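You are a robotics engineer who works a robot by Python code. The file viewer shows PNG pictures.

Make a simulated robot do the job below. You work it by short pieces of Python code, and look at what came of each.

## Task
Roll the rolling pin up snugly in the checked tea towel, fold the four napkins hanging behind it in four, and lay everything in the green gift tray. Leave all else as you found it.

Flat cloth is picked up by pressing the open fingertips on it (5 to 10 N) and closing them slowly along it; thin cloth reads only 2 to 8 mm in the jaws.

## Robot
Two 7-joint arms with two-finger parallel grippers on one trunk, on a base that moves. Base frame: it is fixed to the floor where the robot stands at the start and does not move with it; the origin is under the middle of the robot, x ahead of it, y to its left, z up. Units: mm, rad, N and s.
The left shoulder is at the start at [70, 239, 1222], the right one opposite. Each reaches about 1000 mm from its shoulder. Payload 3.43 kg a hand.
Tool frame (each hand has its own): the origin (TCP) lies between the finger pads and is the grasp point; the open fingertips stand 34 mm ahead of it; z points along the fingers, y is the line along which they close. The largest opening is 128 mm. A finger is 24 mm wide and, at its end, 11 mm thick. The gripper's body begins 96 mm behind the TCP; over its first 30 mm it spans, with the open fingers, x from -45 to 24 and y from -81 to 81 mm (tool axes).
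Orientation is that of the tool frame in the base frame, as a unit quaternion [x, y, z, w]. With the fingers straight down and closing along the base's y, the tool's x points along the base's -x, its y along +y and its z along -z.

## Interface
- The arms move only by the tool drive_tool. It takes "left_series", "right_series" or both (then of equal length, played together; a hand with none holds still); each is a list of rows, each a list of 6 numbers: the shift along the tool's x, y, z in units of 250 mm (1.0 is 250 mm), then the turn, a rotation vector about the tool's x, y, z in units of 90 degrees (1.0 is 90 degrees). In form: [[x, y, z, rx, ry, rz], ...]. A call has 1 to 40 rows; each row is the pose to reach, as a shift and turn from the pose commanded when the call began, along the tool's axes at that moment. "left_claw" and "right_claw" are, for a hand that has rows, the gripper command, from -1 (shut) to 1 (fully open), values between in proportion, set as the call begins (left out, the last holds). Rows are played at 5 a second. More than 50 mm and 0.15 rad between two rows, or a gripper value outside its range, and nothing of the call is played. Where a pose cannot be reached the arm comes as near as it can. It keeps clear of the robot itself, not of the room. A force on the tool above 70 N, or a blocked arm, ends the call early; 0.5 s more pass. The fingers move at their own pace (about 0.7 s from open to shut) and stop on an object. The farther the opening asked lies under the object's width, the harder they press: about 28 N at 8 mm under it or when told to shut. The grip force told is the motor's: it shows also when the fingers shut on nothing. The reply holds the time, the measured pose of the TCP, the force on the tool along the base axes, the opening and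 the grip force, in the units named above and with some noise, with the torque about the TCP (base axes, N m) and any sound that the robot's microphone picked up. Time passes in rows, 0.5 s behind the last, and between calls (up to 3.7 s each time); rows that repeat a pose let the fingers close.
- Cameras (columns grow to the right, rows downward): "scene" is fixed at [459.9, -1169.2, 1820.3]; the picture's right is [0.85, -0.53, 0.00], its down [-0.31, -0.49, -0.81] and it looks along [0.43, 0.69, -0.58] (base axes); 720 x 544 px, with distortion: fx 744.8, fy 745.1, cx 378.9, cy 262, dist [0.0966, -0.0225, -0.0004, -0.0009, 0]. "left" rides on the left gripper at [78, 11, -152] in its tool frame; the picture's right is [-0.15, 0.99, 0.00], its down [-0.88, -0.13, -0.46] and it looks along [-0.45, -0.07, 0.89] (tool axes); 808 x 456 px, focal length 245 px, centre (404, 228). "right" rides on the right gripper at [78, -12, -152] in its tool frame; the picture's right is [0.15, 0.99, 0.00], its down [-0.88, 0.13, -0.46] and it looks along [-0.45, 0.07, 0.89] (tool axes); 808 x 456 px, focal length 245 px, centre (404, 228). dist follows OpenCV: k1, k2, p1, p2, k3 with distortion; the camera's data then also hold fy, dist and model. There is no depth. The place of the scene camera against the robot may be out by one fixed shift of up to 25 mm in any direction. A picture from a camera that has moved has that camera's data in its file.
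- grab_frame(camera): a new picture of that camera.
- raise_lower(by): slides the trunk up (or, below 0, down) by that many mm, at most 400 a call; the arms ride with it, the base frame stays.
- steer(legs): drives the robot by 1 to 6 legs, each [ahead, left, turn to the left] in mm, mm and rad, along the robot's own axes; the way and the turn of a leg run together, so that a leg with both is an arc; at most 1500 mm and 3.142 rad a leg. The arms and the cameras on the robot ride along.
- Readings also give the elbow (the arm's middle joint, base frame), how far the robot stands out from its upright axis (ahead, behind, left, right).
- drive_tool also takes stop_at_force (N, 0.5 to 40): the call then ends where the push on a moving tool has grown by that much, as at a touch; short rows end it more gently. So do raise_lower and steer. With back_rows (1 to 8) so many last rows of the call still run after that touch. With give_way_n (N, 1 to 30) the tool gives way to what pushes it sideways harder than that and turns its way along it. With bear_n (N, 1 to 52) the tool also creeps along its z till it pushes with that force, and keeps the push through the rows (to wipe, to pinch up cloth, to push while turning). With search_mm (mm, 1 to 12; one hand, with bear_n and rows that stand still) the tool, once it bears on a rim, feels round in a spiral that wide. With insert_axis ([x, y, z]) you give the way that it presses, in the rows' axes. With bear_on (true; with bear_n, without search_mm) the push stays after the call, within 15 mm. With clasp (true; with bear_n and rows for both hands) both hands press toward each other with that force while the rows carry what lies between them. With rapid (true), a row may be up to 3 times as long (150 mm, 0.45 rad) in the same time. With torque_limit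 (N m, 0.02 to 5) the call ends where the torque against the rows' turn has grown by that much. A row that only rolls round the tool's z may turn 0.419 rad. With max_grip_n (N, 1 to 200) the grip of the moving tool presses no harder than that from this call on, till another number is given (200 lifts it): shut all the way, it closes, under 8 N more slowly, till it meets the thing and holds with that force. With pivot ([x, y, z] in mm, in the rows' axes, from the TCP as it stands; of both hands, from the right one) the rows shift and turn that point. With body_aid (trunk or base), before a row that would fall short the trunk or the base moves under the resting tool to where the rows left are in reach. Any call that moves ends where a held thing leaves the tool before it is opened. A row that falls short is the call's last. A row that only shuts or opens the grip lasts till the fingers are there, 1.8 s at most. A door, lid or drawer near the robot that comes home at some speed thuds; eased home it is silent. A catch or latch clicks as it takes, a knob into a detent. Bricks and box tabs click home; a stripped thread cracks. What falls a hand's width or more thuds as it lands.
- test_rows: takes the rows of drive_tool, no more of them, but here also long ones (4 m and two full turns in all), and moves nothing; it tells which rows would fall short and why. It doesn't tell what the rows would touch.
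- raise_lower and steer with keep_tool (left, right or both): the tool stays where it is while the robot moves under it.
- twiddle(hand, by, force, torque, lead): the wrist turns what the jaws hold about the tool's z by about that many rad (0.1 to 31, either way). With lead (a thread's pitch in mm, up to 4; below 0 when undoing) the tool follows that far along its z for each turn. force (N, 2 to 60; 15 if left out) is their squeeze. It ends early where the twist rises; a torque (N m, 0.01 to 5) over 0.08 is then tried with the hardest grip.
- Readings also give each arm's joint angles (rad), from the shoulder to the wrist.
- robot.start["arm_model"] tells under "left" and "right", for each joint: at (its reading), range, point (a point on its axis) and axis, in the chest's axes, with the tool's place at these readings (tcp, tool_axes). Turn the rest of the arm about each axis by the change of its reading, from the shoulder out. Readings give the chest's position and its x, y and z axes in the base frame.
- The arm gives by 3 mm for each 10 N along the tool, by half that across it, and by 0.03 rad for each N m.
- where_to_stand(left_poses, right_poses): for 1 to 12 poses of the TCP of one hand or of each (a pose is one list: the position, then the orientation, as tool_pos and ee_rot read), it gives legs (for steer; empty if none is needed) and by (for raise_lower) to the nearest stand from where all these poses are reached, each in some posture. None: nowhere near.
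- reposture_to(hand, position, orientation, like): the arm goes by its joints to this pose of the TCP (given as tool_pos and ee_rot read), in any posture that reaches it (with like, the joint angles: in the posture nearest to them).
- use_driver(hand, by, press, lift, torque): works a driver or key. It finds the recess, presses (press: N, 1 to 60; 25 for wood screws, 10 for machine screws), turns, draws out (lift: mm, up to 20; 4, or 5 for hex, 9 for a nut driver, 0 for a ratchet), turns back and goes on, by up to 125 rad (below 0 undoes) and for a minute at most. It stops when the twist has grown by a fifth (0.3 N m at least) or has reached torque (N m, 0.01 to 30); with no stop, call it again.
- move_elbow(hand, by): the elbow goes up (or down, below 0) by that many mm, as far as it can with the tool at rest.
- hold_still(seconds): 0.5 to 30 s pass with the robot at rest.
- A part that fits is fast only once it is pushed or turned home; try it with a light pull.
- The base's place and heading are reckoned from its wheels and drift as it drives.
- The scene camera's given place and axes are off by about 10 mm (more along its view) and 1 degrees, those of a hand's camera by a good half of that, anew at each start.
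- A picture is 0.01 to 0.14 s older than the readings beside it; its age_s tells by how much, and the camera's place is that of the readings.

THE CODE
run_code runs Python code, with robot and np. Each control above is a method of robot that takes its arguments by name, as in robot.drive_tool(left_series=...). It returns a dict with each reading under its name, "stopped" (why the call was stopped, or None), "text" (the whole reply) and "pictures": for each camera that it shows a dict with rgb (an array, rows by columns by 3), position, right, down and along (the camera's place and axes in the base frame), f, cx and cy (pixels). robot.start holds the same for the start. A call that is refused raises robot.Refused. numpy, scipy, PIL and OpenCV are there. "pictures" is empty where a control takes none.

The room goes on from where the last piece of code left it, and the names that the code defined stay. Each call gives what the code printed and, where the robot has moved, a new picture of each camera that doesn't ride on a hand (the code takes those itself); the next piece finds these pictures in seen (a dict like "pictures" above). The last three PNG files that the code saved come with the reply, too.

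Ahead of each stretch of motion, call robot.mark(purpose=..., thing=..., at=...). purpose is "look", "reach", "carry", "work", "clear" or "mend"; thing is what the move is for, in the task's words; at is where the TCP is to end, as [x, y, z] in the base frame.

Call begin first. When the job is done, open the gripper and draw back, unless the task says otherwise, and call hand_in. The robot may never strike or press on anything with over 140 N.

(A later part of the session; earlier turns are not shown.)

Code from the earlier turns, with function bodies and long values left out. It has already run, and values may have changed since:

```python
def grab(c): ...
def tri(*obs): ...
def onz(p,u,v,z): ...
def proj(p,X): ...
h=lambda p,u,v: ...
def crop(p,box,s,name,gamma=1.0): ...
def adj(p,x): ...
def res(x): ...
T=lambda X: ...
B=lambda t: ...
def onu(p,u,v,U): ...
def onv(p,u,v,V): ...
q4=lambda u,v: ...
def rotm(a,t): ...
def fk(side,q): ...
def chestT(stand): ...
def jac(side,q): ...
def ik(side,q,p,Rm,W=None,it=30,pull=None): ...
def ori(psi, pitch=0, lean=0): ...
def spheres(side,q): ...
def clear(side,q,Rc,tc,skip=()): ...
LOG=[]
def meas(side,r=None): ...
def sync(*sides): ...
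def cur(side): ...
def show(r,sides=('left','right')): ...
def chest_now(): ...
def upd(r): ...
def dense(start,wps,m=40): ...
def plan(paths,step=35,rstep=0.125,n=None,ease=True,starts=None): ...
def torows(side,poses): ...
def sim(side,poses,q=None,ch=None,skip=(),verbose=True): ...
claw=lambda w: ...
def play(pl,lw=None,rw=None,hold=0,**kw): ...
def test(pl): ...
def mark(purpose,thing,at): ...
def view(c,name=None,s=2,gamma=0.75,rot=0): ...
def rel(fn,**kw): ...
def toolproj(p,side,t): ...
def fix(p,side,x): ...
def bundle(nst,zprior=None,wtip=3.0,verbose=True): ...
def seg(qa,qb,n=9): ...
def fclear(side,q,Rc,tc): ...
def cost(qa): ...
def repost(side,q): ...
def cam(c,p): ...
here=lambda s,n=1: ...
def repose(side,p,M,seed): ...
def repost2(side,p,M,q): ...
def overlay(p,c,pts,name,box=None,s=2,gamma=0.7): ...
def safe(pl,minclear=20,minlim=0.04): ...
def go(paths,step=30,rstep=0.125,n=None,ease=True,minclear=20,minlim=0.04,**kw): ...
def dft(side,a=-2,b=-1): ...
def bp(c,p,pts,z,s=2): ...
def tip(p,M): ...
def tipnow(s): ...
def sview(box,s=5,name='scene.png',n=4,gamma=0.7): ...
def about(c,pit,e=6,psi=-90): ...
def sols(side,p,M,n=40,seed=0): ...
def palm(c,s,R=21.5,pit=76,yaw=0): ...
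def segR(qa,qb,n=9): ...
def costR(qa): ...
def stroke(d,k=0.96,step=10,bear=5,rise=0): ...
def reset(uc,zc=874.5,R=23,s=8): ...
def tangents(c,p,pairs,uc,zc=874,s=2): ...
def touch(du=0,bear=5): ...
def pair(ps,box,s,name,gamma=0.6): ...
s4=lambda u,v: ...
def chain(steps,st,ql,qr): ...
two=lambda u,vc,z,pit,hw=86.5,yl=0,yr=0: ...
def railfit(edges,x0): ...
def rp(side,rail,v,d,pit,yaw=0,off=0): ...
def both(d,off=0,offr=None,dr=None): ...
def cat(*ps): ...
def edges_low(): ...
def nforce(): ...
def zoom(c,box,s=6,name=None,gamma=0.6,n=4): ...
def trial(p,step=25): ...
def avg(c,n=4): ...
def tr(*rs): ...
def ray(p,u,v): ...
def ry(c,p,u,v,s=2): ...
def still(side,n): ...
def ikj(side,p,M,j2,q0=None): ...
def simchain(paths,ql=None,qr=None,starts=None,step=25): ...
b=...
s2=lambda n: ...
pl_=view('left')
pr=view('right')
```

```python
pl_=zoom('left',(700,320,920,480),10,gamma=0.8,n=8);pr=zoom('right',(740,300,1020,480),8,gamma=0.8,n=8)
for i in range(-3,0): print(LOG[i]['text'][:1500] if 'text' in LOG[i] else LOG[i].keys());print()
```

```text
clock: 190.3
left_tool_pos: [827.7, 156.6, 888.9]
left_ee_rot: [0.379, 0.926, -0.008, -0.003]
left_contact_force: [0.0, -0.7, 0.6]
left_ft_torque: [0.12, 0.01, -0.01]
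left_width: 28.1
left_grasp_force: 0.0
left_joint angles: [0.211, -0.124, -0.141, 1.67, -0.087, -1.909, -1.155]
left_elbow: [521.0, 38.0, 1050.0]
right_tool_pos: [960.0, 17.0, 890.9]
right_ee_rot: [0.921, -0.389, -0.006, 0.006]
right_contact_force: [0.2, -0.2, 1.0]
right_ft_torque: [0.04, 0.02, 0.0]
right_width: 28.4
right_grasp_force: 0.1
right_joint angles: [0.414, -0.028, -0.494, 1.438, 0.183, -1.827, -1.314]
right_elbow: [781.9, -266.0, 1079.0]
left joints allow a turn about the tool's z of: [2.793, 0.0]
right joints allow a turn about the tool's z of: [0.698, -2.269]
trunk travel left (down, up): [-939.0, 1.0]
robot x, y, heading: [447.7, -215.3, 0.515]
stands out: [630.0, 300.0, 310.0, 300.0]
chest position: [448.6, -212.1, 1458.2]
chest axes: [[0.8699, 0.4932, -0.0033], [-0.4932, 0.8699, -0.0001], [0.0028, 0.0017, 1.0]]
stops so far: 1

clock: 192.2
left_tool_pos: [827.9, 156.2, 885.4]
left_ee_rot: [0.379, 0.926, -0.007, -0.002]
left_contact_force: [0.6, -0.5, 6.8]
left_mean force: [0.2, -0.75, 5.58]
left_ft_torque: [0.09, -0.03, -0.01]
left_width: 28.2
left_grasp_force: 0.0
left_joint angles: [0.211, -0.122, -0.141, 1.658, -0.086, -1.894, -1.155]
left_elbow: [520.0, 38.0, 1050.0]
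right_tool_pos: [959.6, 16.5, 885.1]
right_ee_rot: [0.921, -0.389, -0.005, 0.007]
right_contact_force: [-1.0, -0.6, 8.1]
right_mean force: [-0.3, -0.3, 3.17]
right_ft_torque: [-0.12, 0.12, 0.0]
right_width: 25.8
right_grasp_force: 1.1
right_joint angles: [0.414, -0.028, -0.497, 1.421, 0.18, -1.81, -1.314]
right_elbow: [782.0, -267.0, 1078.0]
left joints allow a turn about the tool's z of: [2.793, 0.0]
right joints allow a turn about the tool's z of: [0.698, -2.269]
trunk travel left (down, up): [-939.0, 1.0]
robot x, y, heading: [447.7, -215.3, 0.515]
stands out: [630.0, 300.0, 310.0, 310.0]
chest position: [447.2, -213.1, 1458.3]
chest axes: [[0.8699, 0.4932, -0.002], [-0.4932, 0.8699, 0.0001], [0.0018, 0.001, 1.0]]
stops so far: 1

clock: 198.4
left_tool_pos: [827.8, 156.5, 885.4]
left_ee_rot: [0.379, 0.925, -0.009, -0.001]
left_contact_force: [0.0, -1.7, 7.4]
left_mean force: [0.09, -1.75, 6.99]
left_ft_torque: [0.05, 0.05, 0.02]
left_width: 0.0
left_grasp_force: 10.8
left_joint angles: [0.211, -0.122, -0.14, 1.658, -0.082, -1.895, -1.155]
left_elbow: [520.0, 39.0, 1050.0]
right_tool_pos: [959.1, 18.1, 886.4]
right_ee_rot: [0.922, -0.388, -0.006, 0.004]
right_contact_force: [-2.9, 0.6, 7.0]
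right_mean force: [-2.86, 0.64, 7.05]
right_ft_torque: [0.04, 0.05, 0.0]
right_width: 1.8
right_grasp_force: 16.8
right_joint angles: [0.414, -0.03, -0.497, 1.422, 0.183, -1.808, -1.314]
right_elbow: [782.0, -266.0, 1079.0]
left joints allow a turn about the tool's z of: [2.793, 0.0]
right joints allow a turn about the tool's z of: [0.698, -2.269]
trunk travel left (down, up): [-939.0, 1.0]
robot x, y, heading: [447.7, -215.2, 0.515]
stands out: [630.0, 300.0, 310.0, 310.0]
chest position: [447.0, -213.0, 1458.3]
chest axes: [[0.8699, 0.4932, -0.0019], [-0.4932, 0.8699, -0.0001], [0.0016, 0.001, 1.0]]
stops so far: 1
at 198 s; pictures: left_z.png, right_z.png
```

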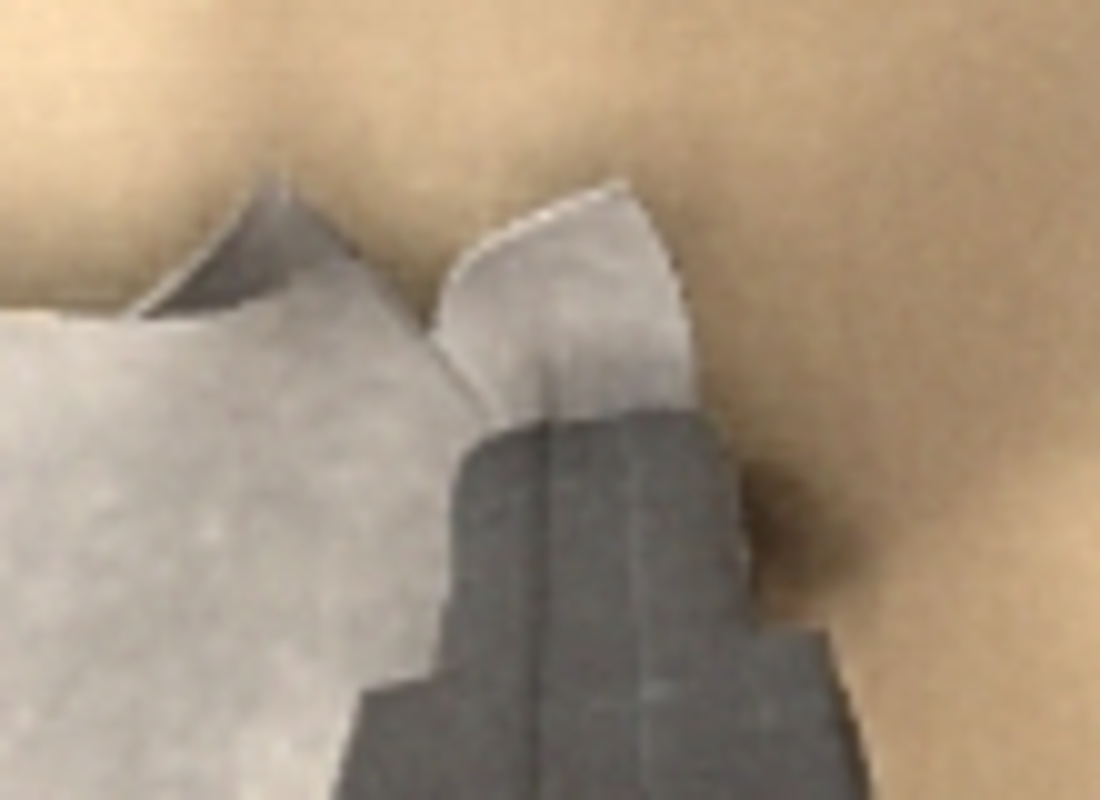

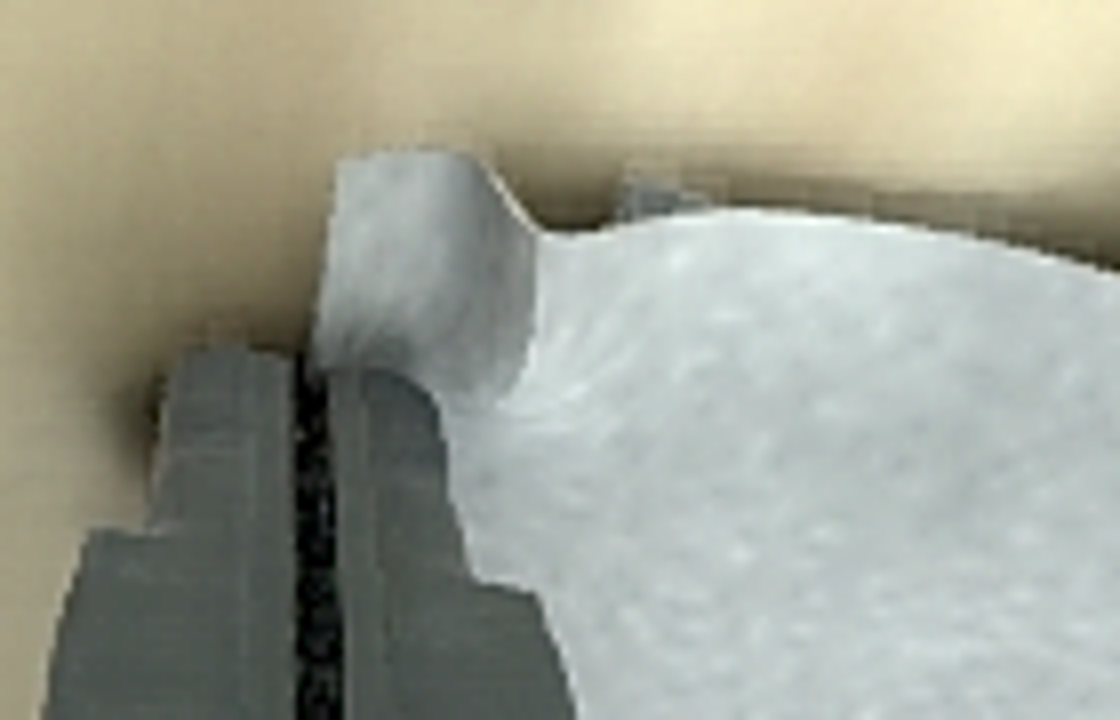

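```python
pL,ML=cur('left');pR,MR=cur('right')
r=play(plan({'left':[(np.array([176,-157,897.]),ML),(np.array([165,-158,912.]),ori(93,1))],'right':[(np.array([181,-349,897.]),MR),(np.array([178,-349,912.]),ori(-88.5,0))]},step=7))
r=play(still('left',3),lw=42)
sync()
pl_=zoom('left',(460,280,1000,660),4,gamma=0.8);pr=zoom('right',(700,260,1260,660),4,gamma=0.8)
```

```text
t 200.2 stopped: None {}
  left p [ 165.  -157.8  909.2] z [ 0.02  0.01 -1.  ] F [-0.3 -0.2 -0.1] w 0.0 g 10.2 elb [-142.  -35. 1047.] q [ 0.18 -0.12 -0.17  1.77 -0.11 -1.95 -1.14] (74, 'fore', 'shA')
  right p [ 177.9 -350.1  909.3] z [-0. -0. -1.] F [-0.6 -0.3  0.3] w 1.8 g 16.0 elb [-144. -441. 1077.] q [ 0.41 -0.02 -0.5   1.51  0.18 -1.87 -1.29] (107, 'up', 'counter')
t 201.1 stopped: None {}
  left p [ 164.9 -158.2  909.5] z [ 0.02  0.01 -1.  ] F [-0.1 -0.3 -0.1] w 42.1 g 0.0 elb [-141.  -36. 1047.] q [ 0.18 -0.12 -0.17  1.77 -0.11 -1.95 -1.14] (74, 'fore', 'shA')
at 201 s; pictures: scene, left_z.png, right_z.png
```

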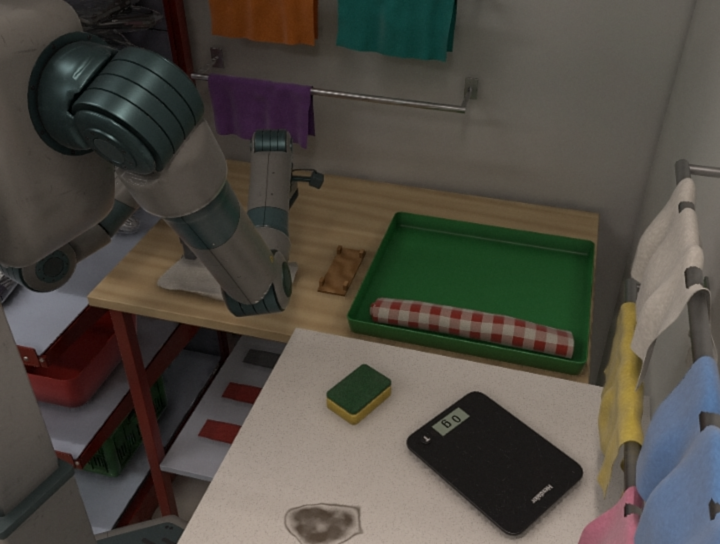

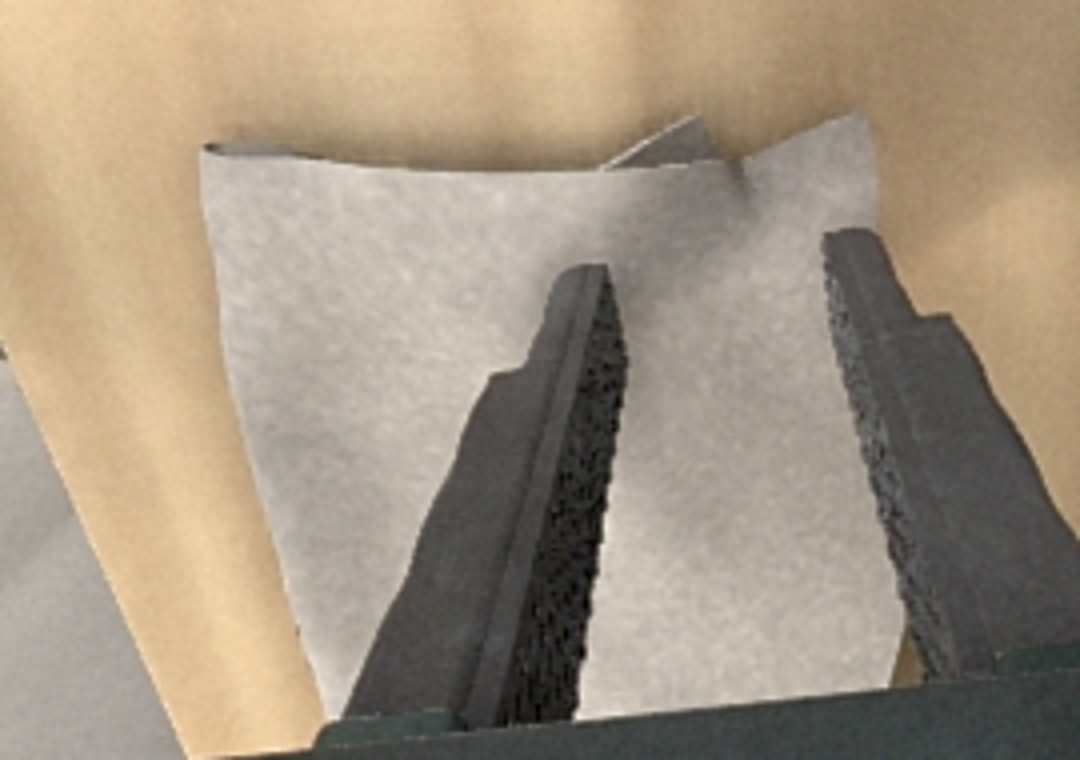

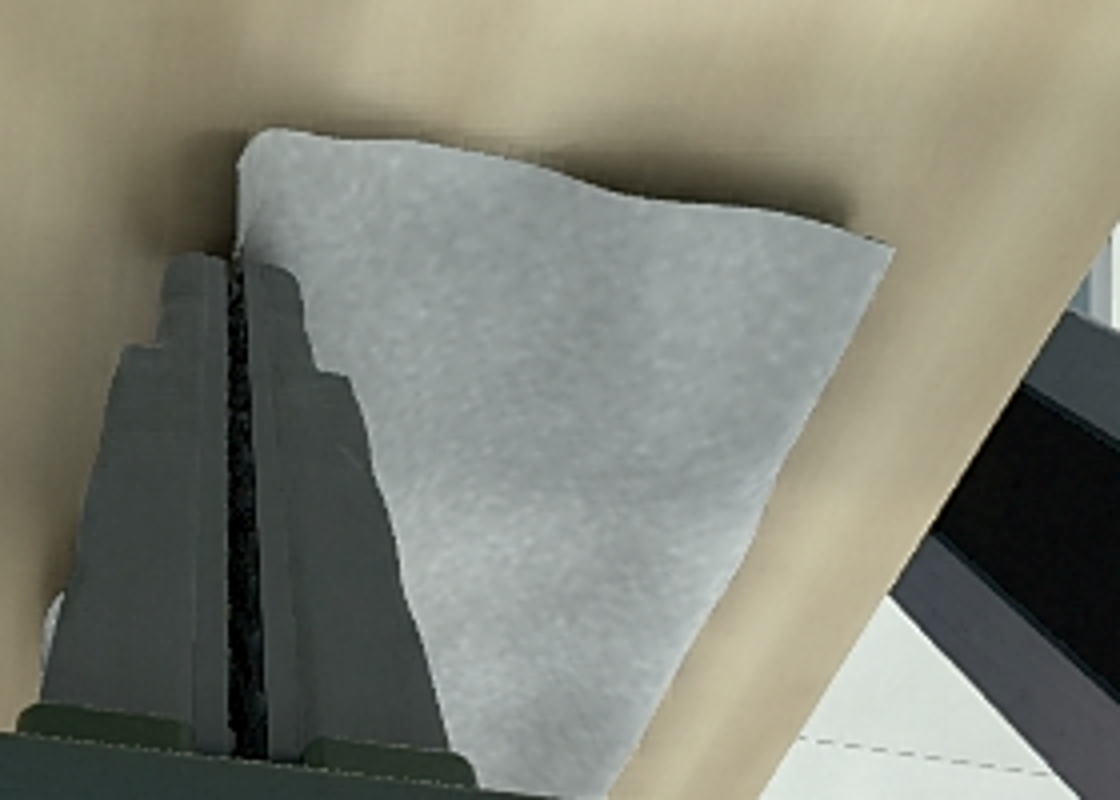

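```python
Z=lambda box,s,pts:[(box[0]+x*2/s,box[1]+y*2/s) for x,y in pts]
pts=Z((460,280),4,[(697,117),(600,168),(862,112),(203,146),(745,160),(878,225),(905,620)])
for z in (852,860,868):print(z,bp('left',pl_,pts,z).round(0).tolist())
pts=Z((700,260),4,[(893,248),(270,128),(745,545),(612,795)])
for z in (852,860,872):print(z,bp('right',pr,pts,z).round(0).tolist())
sview((140,230,320,330),6)
```

```text
852 [[164.0, -126.0, 852.0], [142.0, -135.0, 852.0], [200.0, -128.0, 852.0], [58.0, -121.0, 852.0], [174.0, -136.0, 852.0], [203.0, -154.0, 852.0], [208.0, -270.0, 852.0]]
860 [[164.0, -124.0, 860.0], [143.0, -133.0, 860.0], [198.0, -126.0, 860.0], [62.0, -120.0, 860.0], [174.0, -134.0, 860.0], [201.0, -151.0, 860.0], [207.0, -263.0, 860.0]]
868 [[164.0, -122.0, 868.0], [144.0, -130.0, 868.0], [197.0, -125.0, 868.0], [66.0, -118.0, 868.0], [173.0, -132.0, 868.0], [200.0, -148.0, 868.0], [205.0, -255.0, 868.0]]
852 [[40.0, -382.0, 852.0], [175.0, -383.0, 852.0], [39.0, -304.0, 852.0], [40.0, -214.0, 852.0]]
860 [[46.0, -384.0, 860.0], [176.0, -385.0, 860.0], [45.0, -309.0, 860.0], [46.0, -223.0, 860.0]]
872 [[55.0, -386.0, 872.0], [177.0, -387.0, 872.0], [54.0, -316.0, 872.0], [55.0, -235.0, 872.0]]
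at 201 s; pictures: scene.png
```

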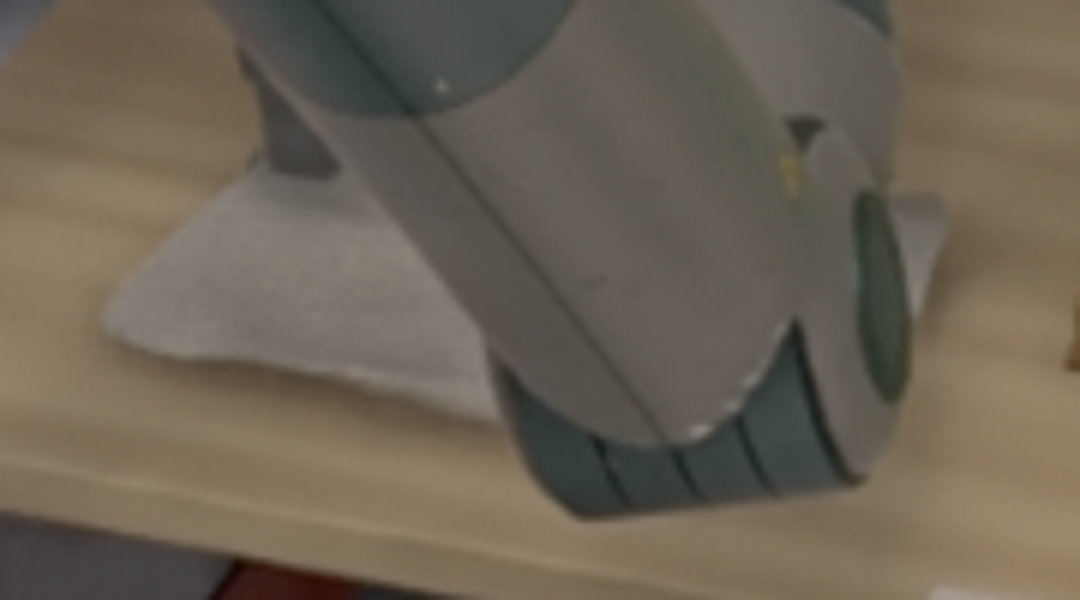

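```python
mark('mend','white napkin',[168,-160,885])
r=go({'left':[(np.array([168,-160,890.]),ori(92,0.3))]},step=8,minlim=0.03)
r=play(still('left',5),bear_n=7);dft('left')
r=play(still('left',6),lw=0,bear_n=7,max_grip_n=22)
pl_=zoom('left',(460,280,1000,660),4,gamma=0.8)
```

```text
sim left 4 q [ 0.19 -0.12 -0.17  1.69 -0.09 -1.9  -1.15] elb [-137.  -34. 1048.] err 0.0 lim 0.07 (72, 'fore', 'shA')
t 202.3 stopped: None {}
  left p [ 168.2 -160.1  890.1] z [ 0.01  0.   -1.  ] F [-0.5 -0.2  0.5] w 42.1 g 0.1 elb [-140.  -34. 1047.] q [ 0.18 -0.12 -0.17  1.71 -0.1  -1.9  -1.14] (73, 'fore', 'shA')
t 203.6 stopped: None {}
  left p [ 168.  -159.9  885.7] z [ 0. -0. -1.] F [-0.5 -0.6  7.9] w 42.1 g 0.0 elb [-140.  -33. 1047.] q [ 0.18 -0.12 -0.17  1.7  -0.09 -1.89 -1.15] (72, 'fore', 'shA')
left dF [-0.1 -0.4  7.4] dT [-0.009  0.198 -0.01 ] centre of pressure u,v -26.5 0.5
t 206.2 stopped: None {}
  left p [ 168.2 -160.3  885.8] z [ 0.  0. -1.] F [-1.8  0.4  7.3] w 2.0 g 28.3 elb [-139.  -34. 1047.] q [ 0.18 -0.12 -0.17  1.7  -0.09 -1.89 -1.14] (72, 'fore', 'shA')
at 206 s; pictures: scene, left_z.png
```

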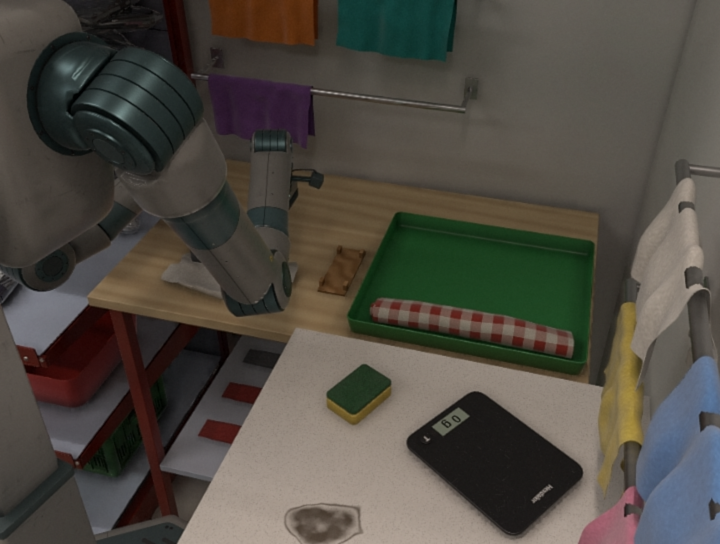

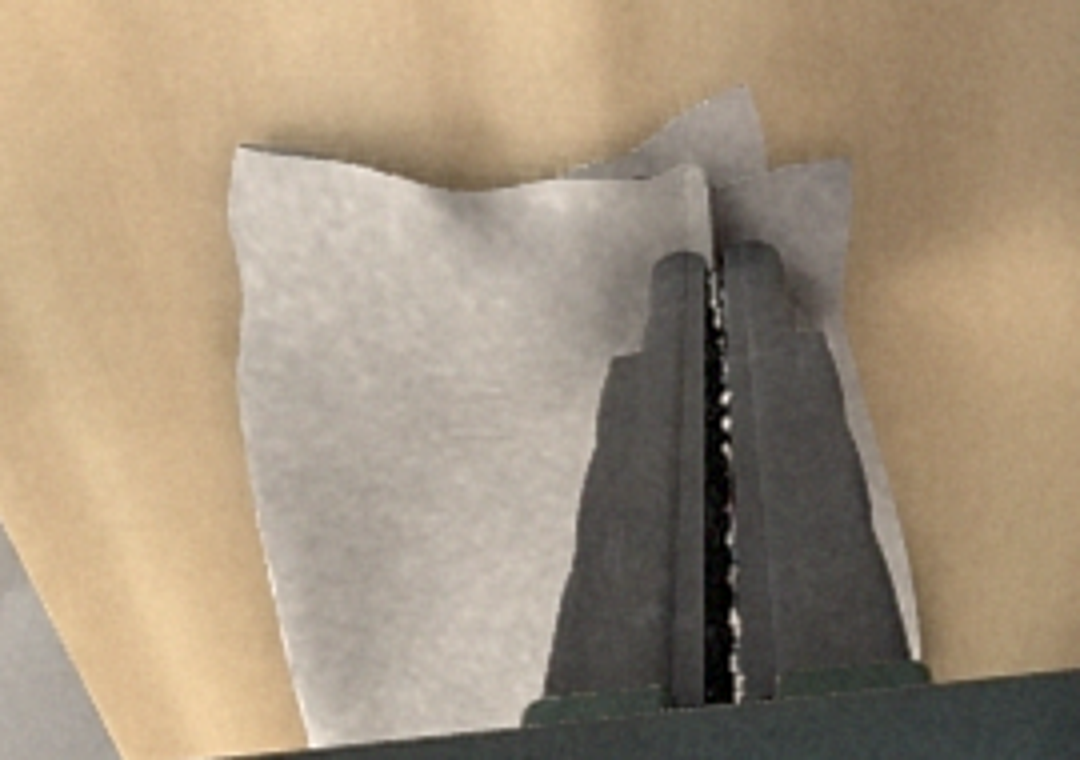

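```python
def tp(side,u,v,z,pit,psi=None):
    M=ori((92 if side=='left' else -88.5) if psi is None else psi,pit);return (np.array([u,v,z],float)-34*M[:,2],M)
b={'left':[tp('left',160,-160,880,6),tp('left',135,-160,930,20),tp('left',118,-160,972,32)],
   'right':[tp('right',174,-350,895,6),tp('right',150,-350,948,20),tp('right',128,-350,994,32)]}
r=go(b,step=16)
pl_=view('left');pr=view('right')
```

```text
sim left 10 q [-0.12 -0.06 -0.47  2.27 -0.44 -1.71 -1.05] elb [-263.   11. 1032.] err 0.0 lim 0.12 (74, 'fore', 'shA')
 sim right 10 q [ 0.13  0.13 -0.58  2.21 -0.02 -1.73 -1.21] elb [-269. -477. 1039.] err 0.0 lim 0.15 (66, 'up', 'counter')
t 208.8 stopped: None {}
  left p [  99.6 -159.2  998.5] z [ 0.53 -0.01 -0.85] F [-0.6  0.2 -0.6] w 2.2 g 27.6 elb [-266.   13. 1032.] q [-0.13 -0.06 -0.46  2.28 -0.44 -1.7  -1.05] (97, 'cam', 'shA')
  right p [ 109.7 -350.  1022.5] z [ 0.53  0.   -0.85] F [-0.7 -1.5 -0.1] w 1.8 g 16.0 elb [-270. -477. 1039.] q [ 0.13  0.13 -0.59  2.22 -0.02 -1.74 -1.21] (66, 'up', 'counter')
at 209 s; pictures: scene, left.png, right.png
```

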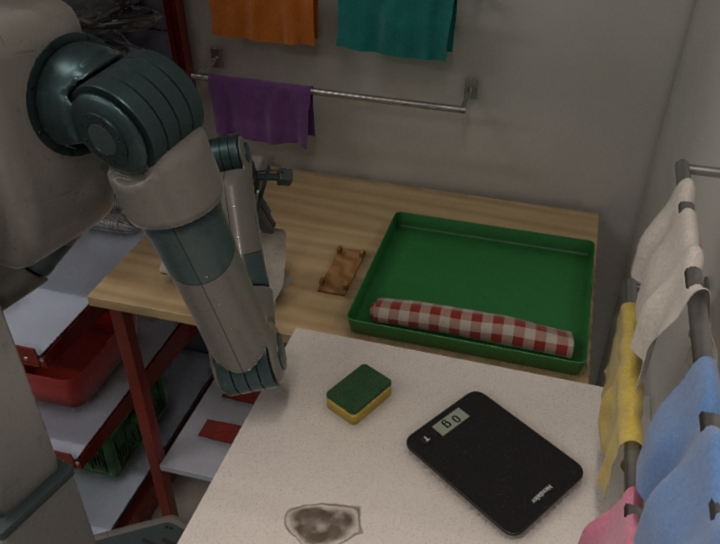

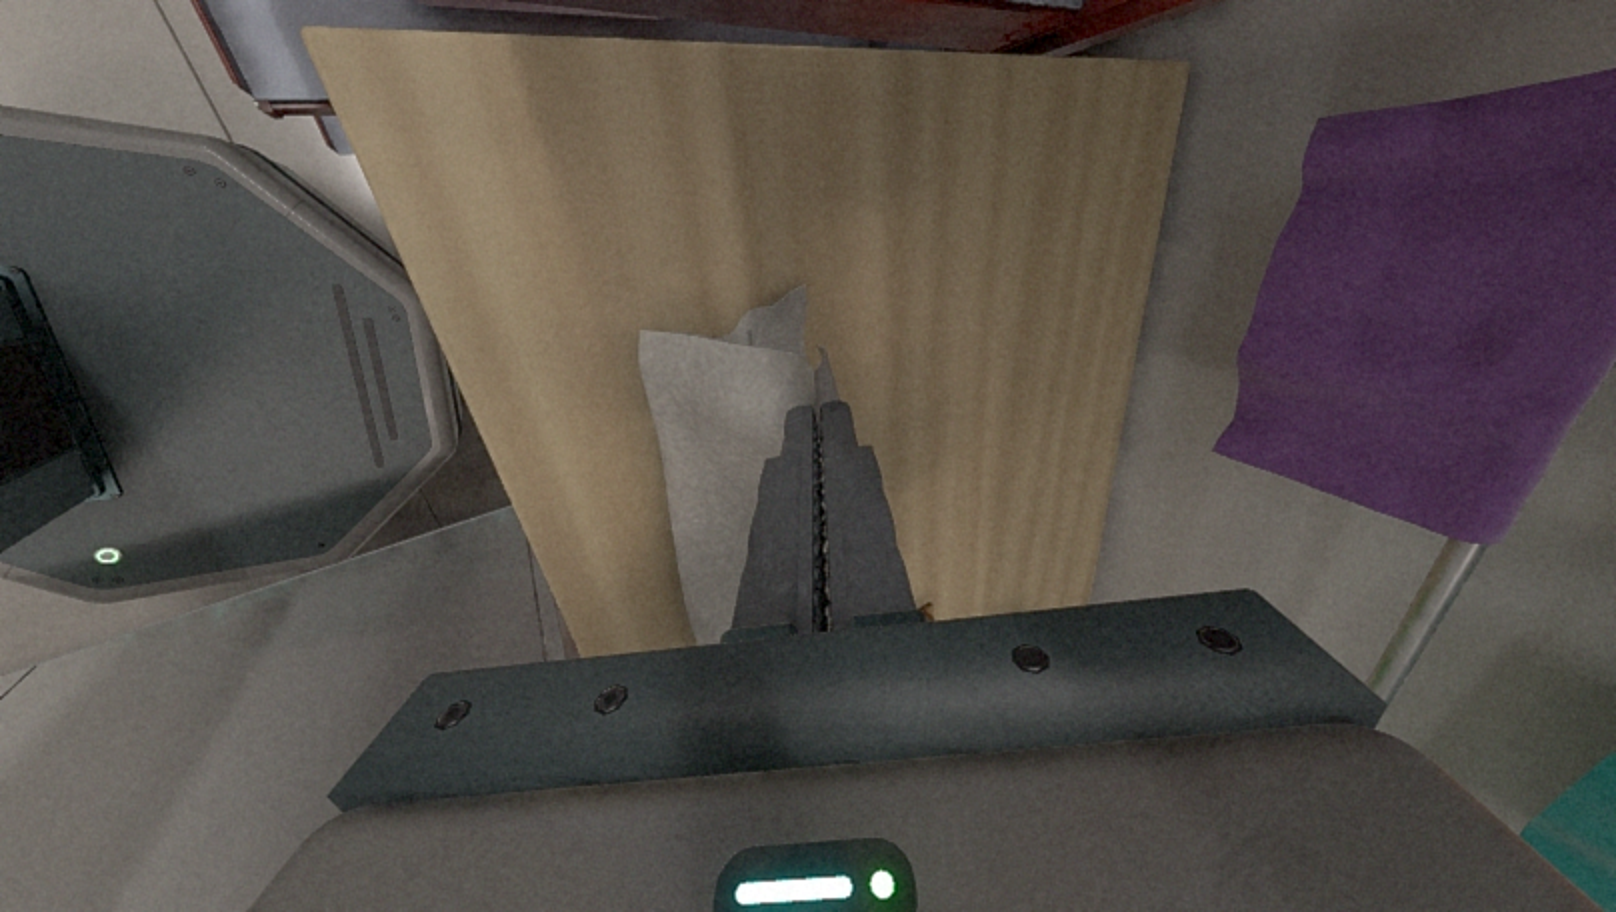

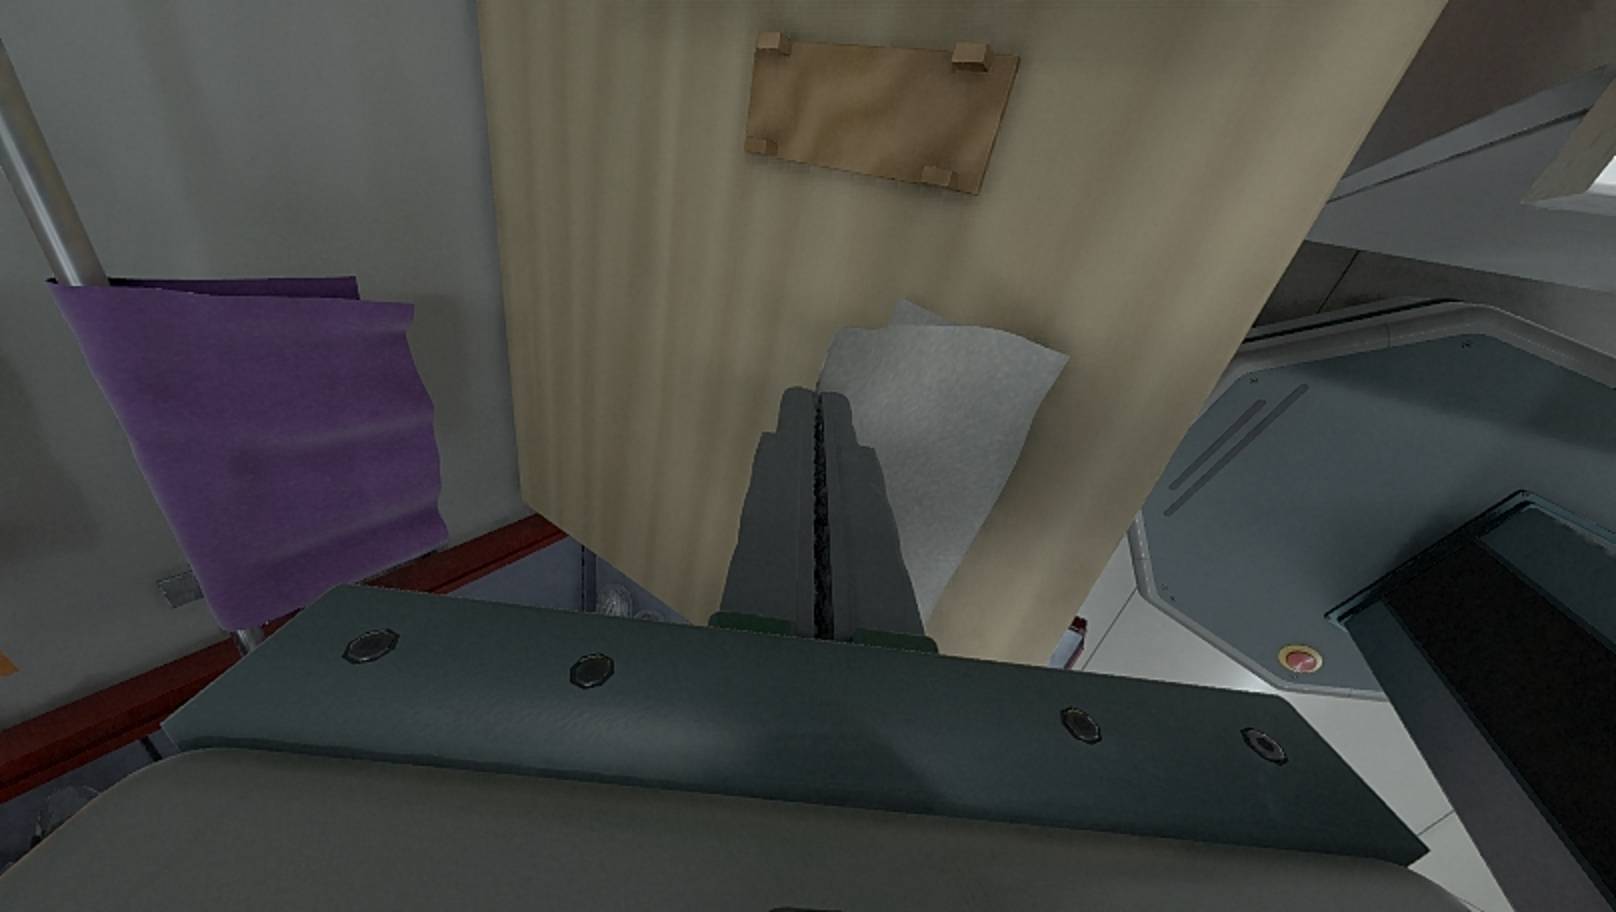

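```python
pl_=zoom('left',(620,260,880,460),8,gamma=0.8,n=8);pr=zoom('right',(800,270,1100,470),7,gamma=0.8,n=8)
print(bp('left',pl_,[(805,286),(641,331),(745,312),(728,338)],852))
print(bp('right',pr,[(903,299),(1069,356),(955,325)],852))
```

```text
[[ 187.5 -120.7  852. ]
 [  81.7 -125.9  852. ]
 [ 144.1 -128.1  852. ]
 [ 130.3 -140.7  852. ]]
[[ 158.1 -382.4  852. ]
 [  58.  -377.3  852. ]
 [ 122.2 -376.2  852. ]]
at 209 s; pictures: left_z.png, right_z.png
```

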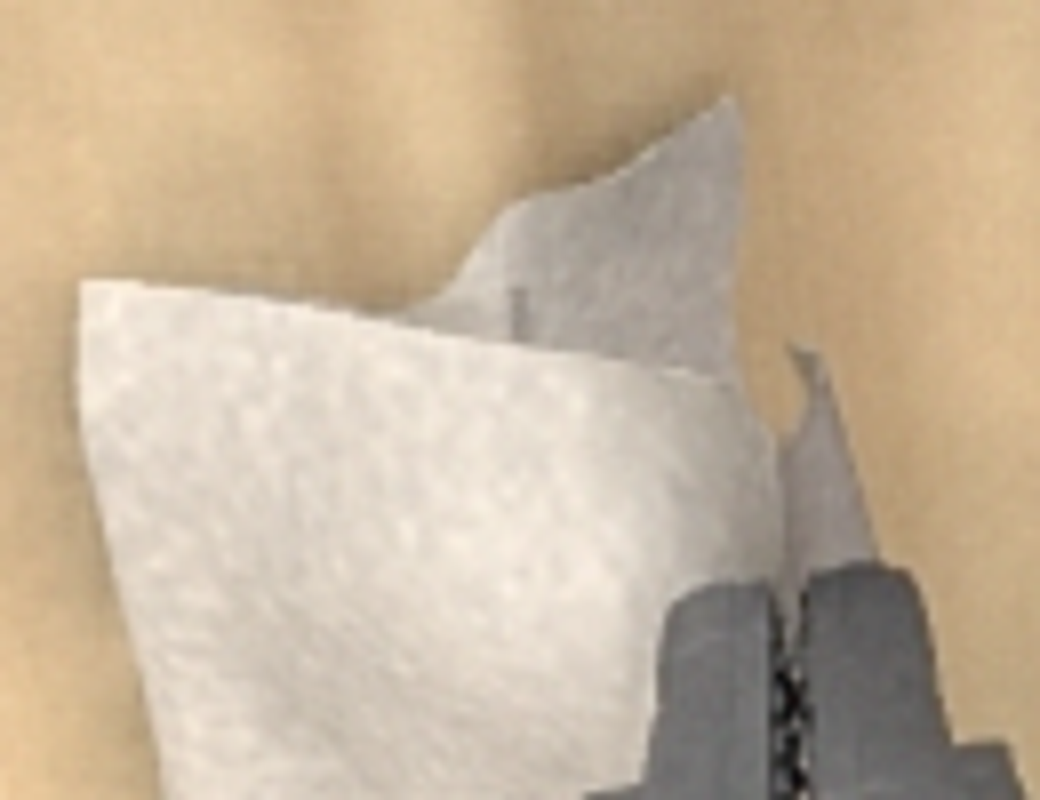

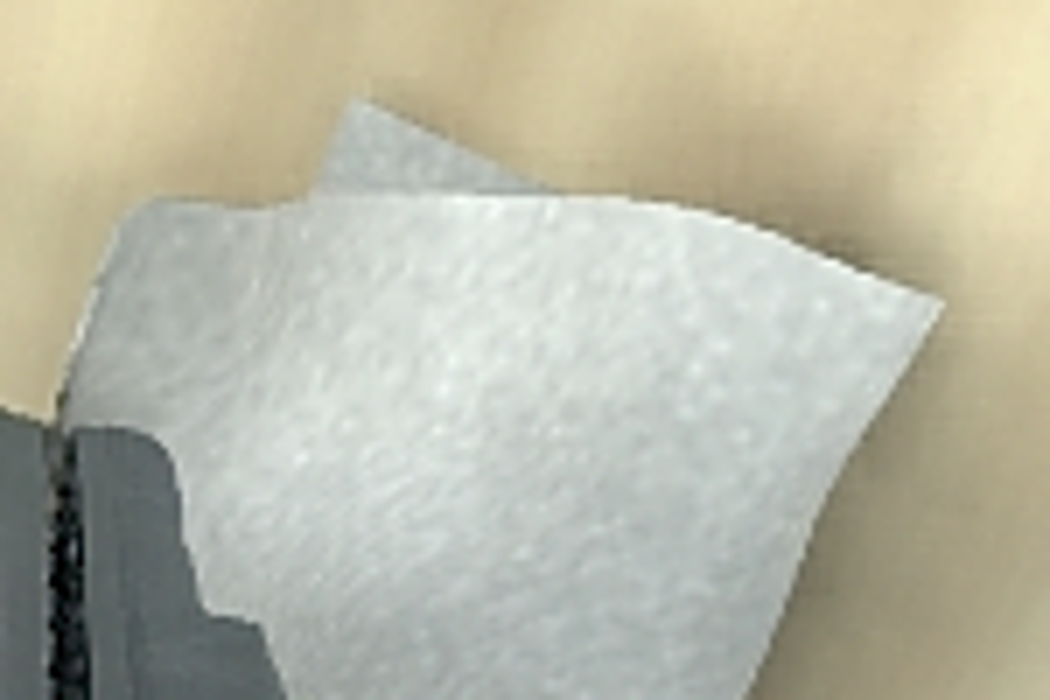

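```python
def tw(u,z,pit,vc=-268,dz=22,du=0,hw=95.5):
    return {'left':[tp('left',u-du,vc+hw,z-dz,pit)],'right':[tp('right',u,vc-hw,z,pit)]}
F=[tw(170,1065,42,vc=-258,du=5),tw(235,1122,50,vc=-265),tw(300,1122,50)]
pl=plan(cat(*F),step=20);safe(pl)
F2=[tw(235,1095,48),tw(160,1025,38),tw(120,985,32),tw(175,925,15,dz=14,du=14),tw(235,862,2,dz=0,du=24)]
for k in (3,5): safe(plan(cat(*F,*F2[:k]),step=20))
```

```text
sim left 13 q [ 0.25 -0.06 -0.38  2.13 -0.42 -1.61 -1.1 ] elb [-112.  -19. 1053.] err 0.0 lim 0.19 (64, 'fore', 'shA')
 sim right 13 q [ 0.43  0.06 -0.52  2.02 -0.   -1.54 -1.25] elb [-144. -478. 1083.] err 0.0 lim 0.24 (67, 'up', 'counter')
 sim left 24 q [-0.11 -0.08 -0.48  2.23 -0.46 -1.68 -1.03] elb [-264.    3. 1032.] err 0.0 lim 0.19 (67, 'fore', 'shA')
 sim right 24 q [ 0.1   0.17 -0.56  2.22  0.   -1.7  -1.22] elb [-284. -489. 1039.] err 0.0 lim 0.25 (66, 'up', 'counter')
 sim left 33 q [ 0.28 -0.13 -0.16  1.58 -0.1  -1.85 -1.15] elb [-104.  -45. 1060.] err 0.0 lim 0.16 (66, 'fore', 'shA')
 sim right 33 q [ 0.53 -0.04 -0.49  1.26  0.21 -1.71 -1.34] elb [-102. -444. 1104.] err 0.0 lim 0.21 (67, 'up', 'counter')
at 209 s; pictures: scene
```

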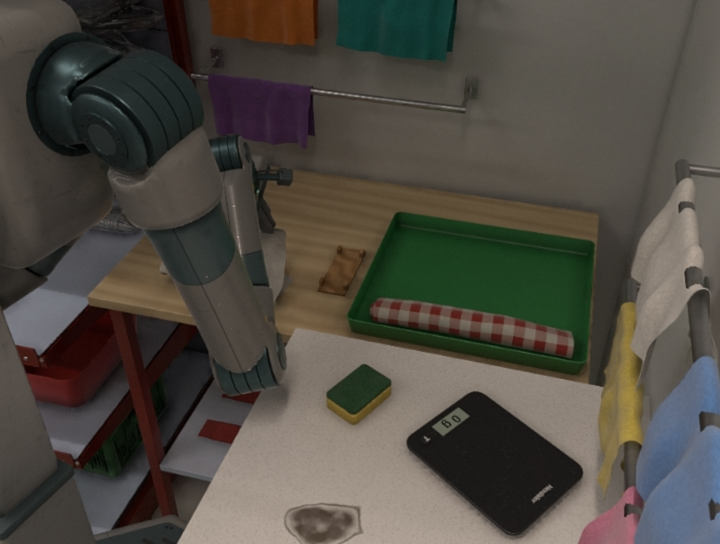

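```python
mark('mend','white napkin',F[-1]['right'][0][0])
r=go(cat(*F),step=20)
pl_=view('left');pr=view('right');sview((170,90,400,300),4)
```

```text
sim left 13 q [ 0.25 -0.06 -0.38  2.13 -0.42 -1.61 -1.1 ] elb [-112.  -19. 1053.] err 0.0 lim 0.19 (64, 'fore', 'shA')
 sim right 13 q [ 0.43  0.06 -0.52  2.02 -0.   -1.54 -1.25] elb [-144. -478. 1083.] err 0.0 lim 0.24 (67, 'up', 'counter')
t 212.7 stopped: None {}
  left p [ 273.2 -172.  1119.8] z [ 0.77 -0.01 -0.64] F [-1.9 -0.  -1.1] w 2.2 g 27.6 elb [-114.  -15. 1050.] q [ 0.24 -0.04 -0.39  2.15 -0.42 -1.62 -1.1 ] (62, 'fore', 'shA')
  right p [ 273.9 -363.3 1144. ] z [ 0.77  0.01 -0.64] F [-0.9 -1.3  0. ] w 1.8 g 16.3 elb [-144. -478. 1081.] q [ 0.43  0.07 -0.52  2.04 -0.   -1.54 -1.25] (108, 'up', 'counter')
at 214 s; pictures: scene, left.png, right.png, scene.png
```

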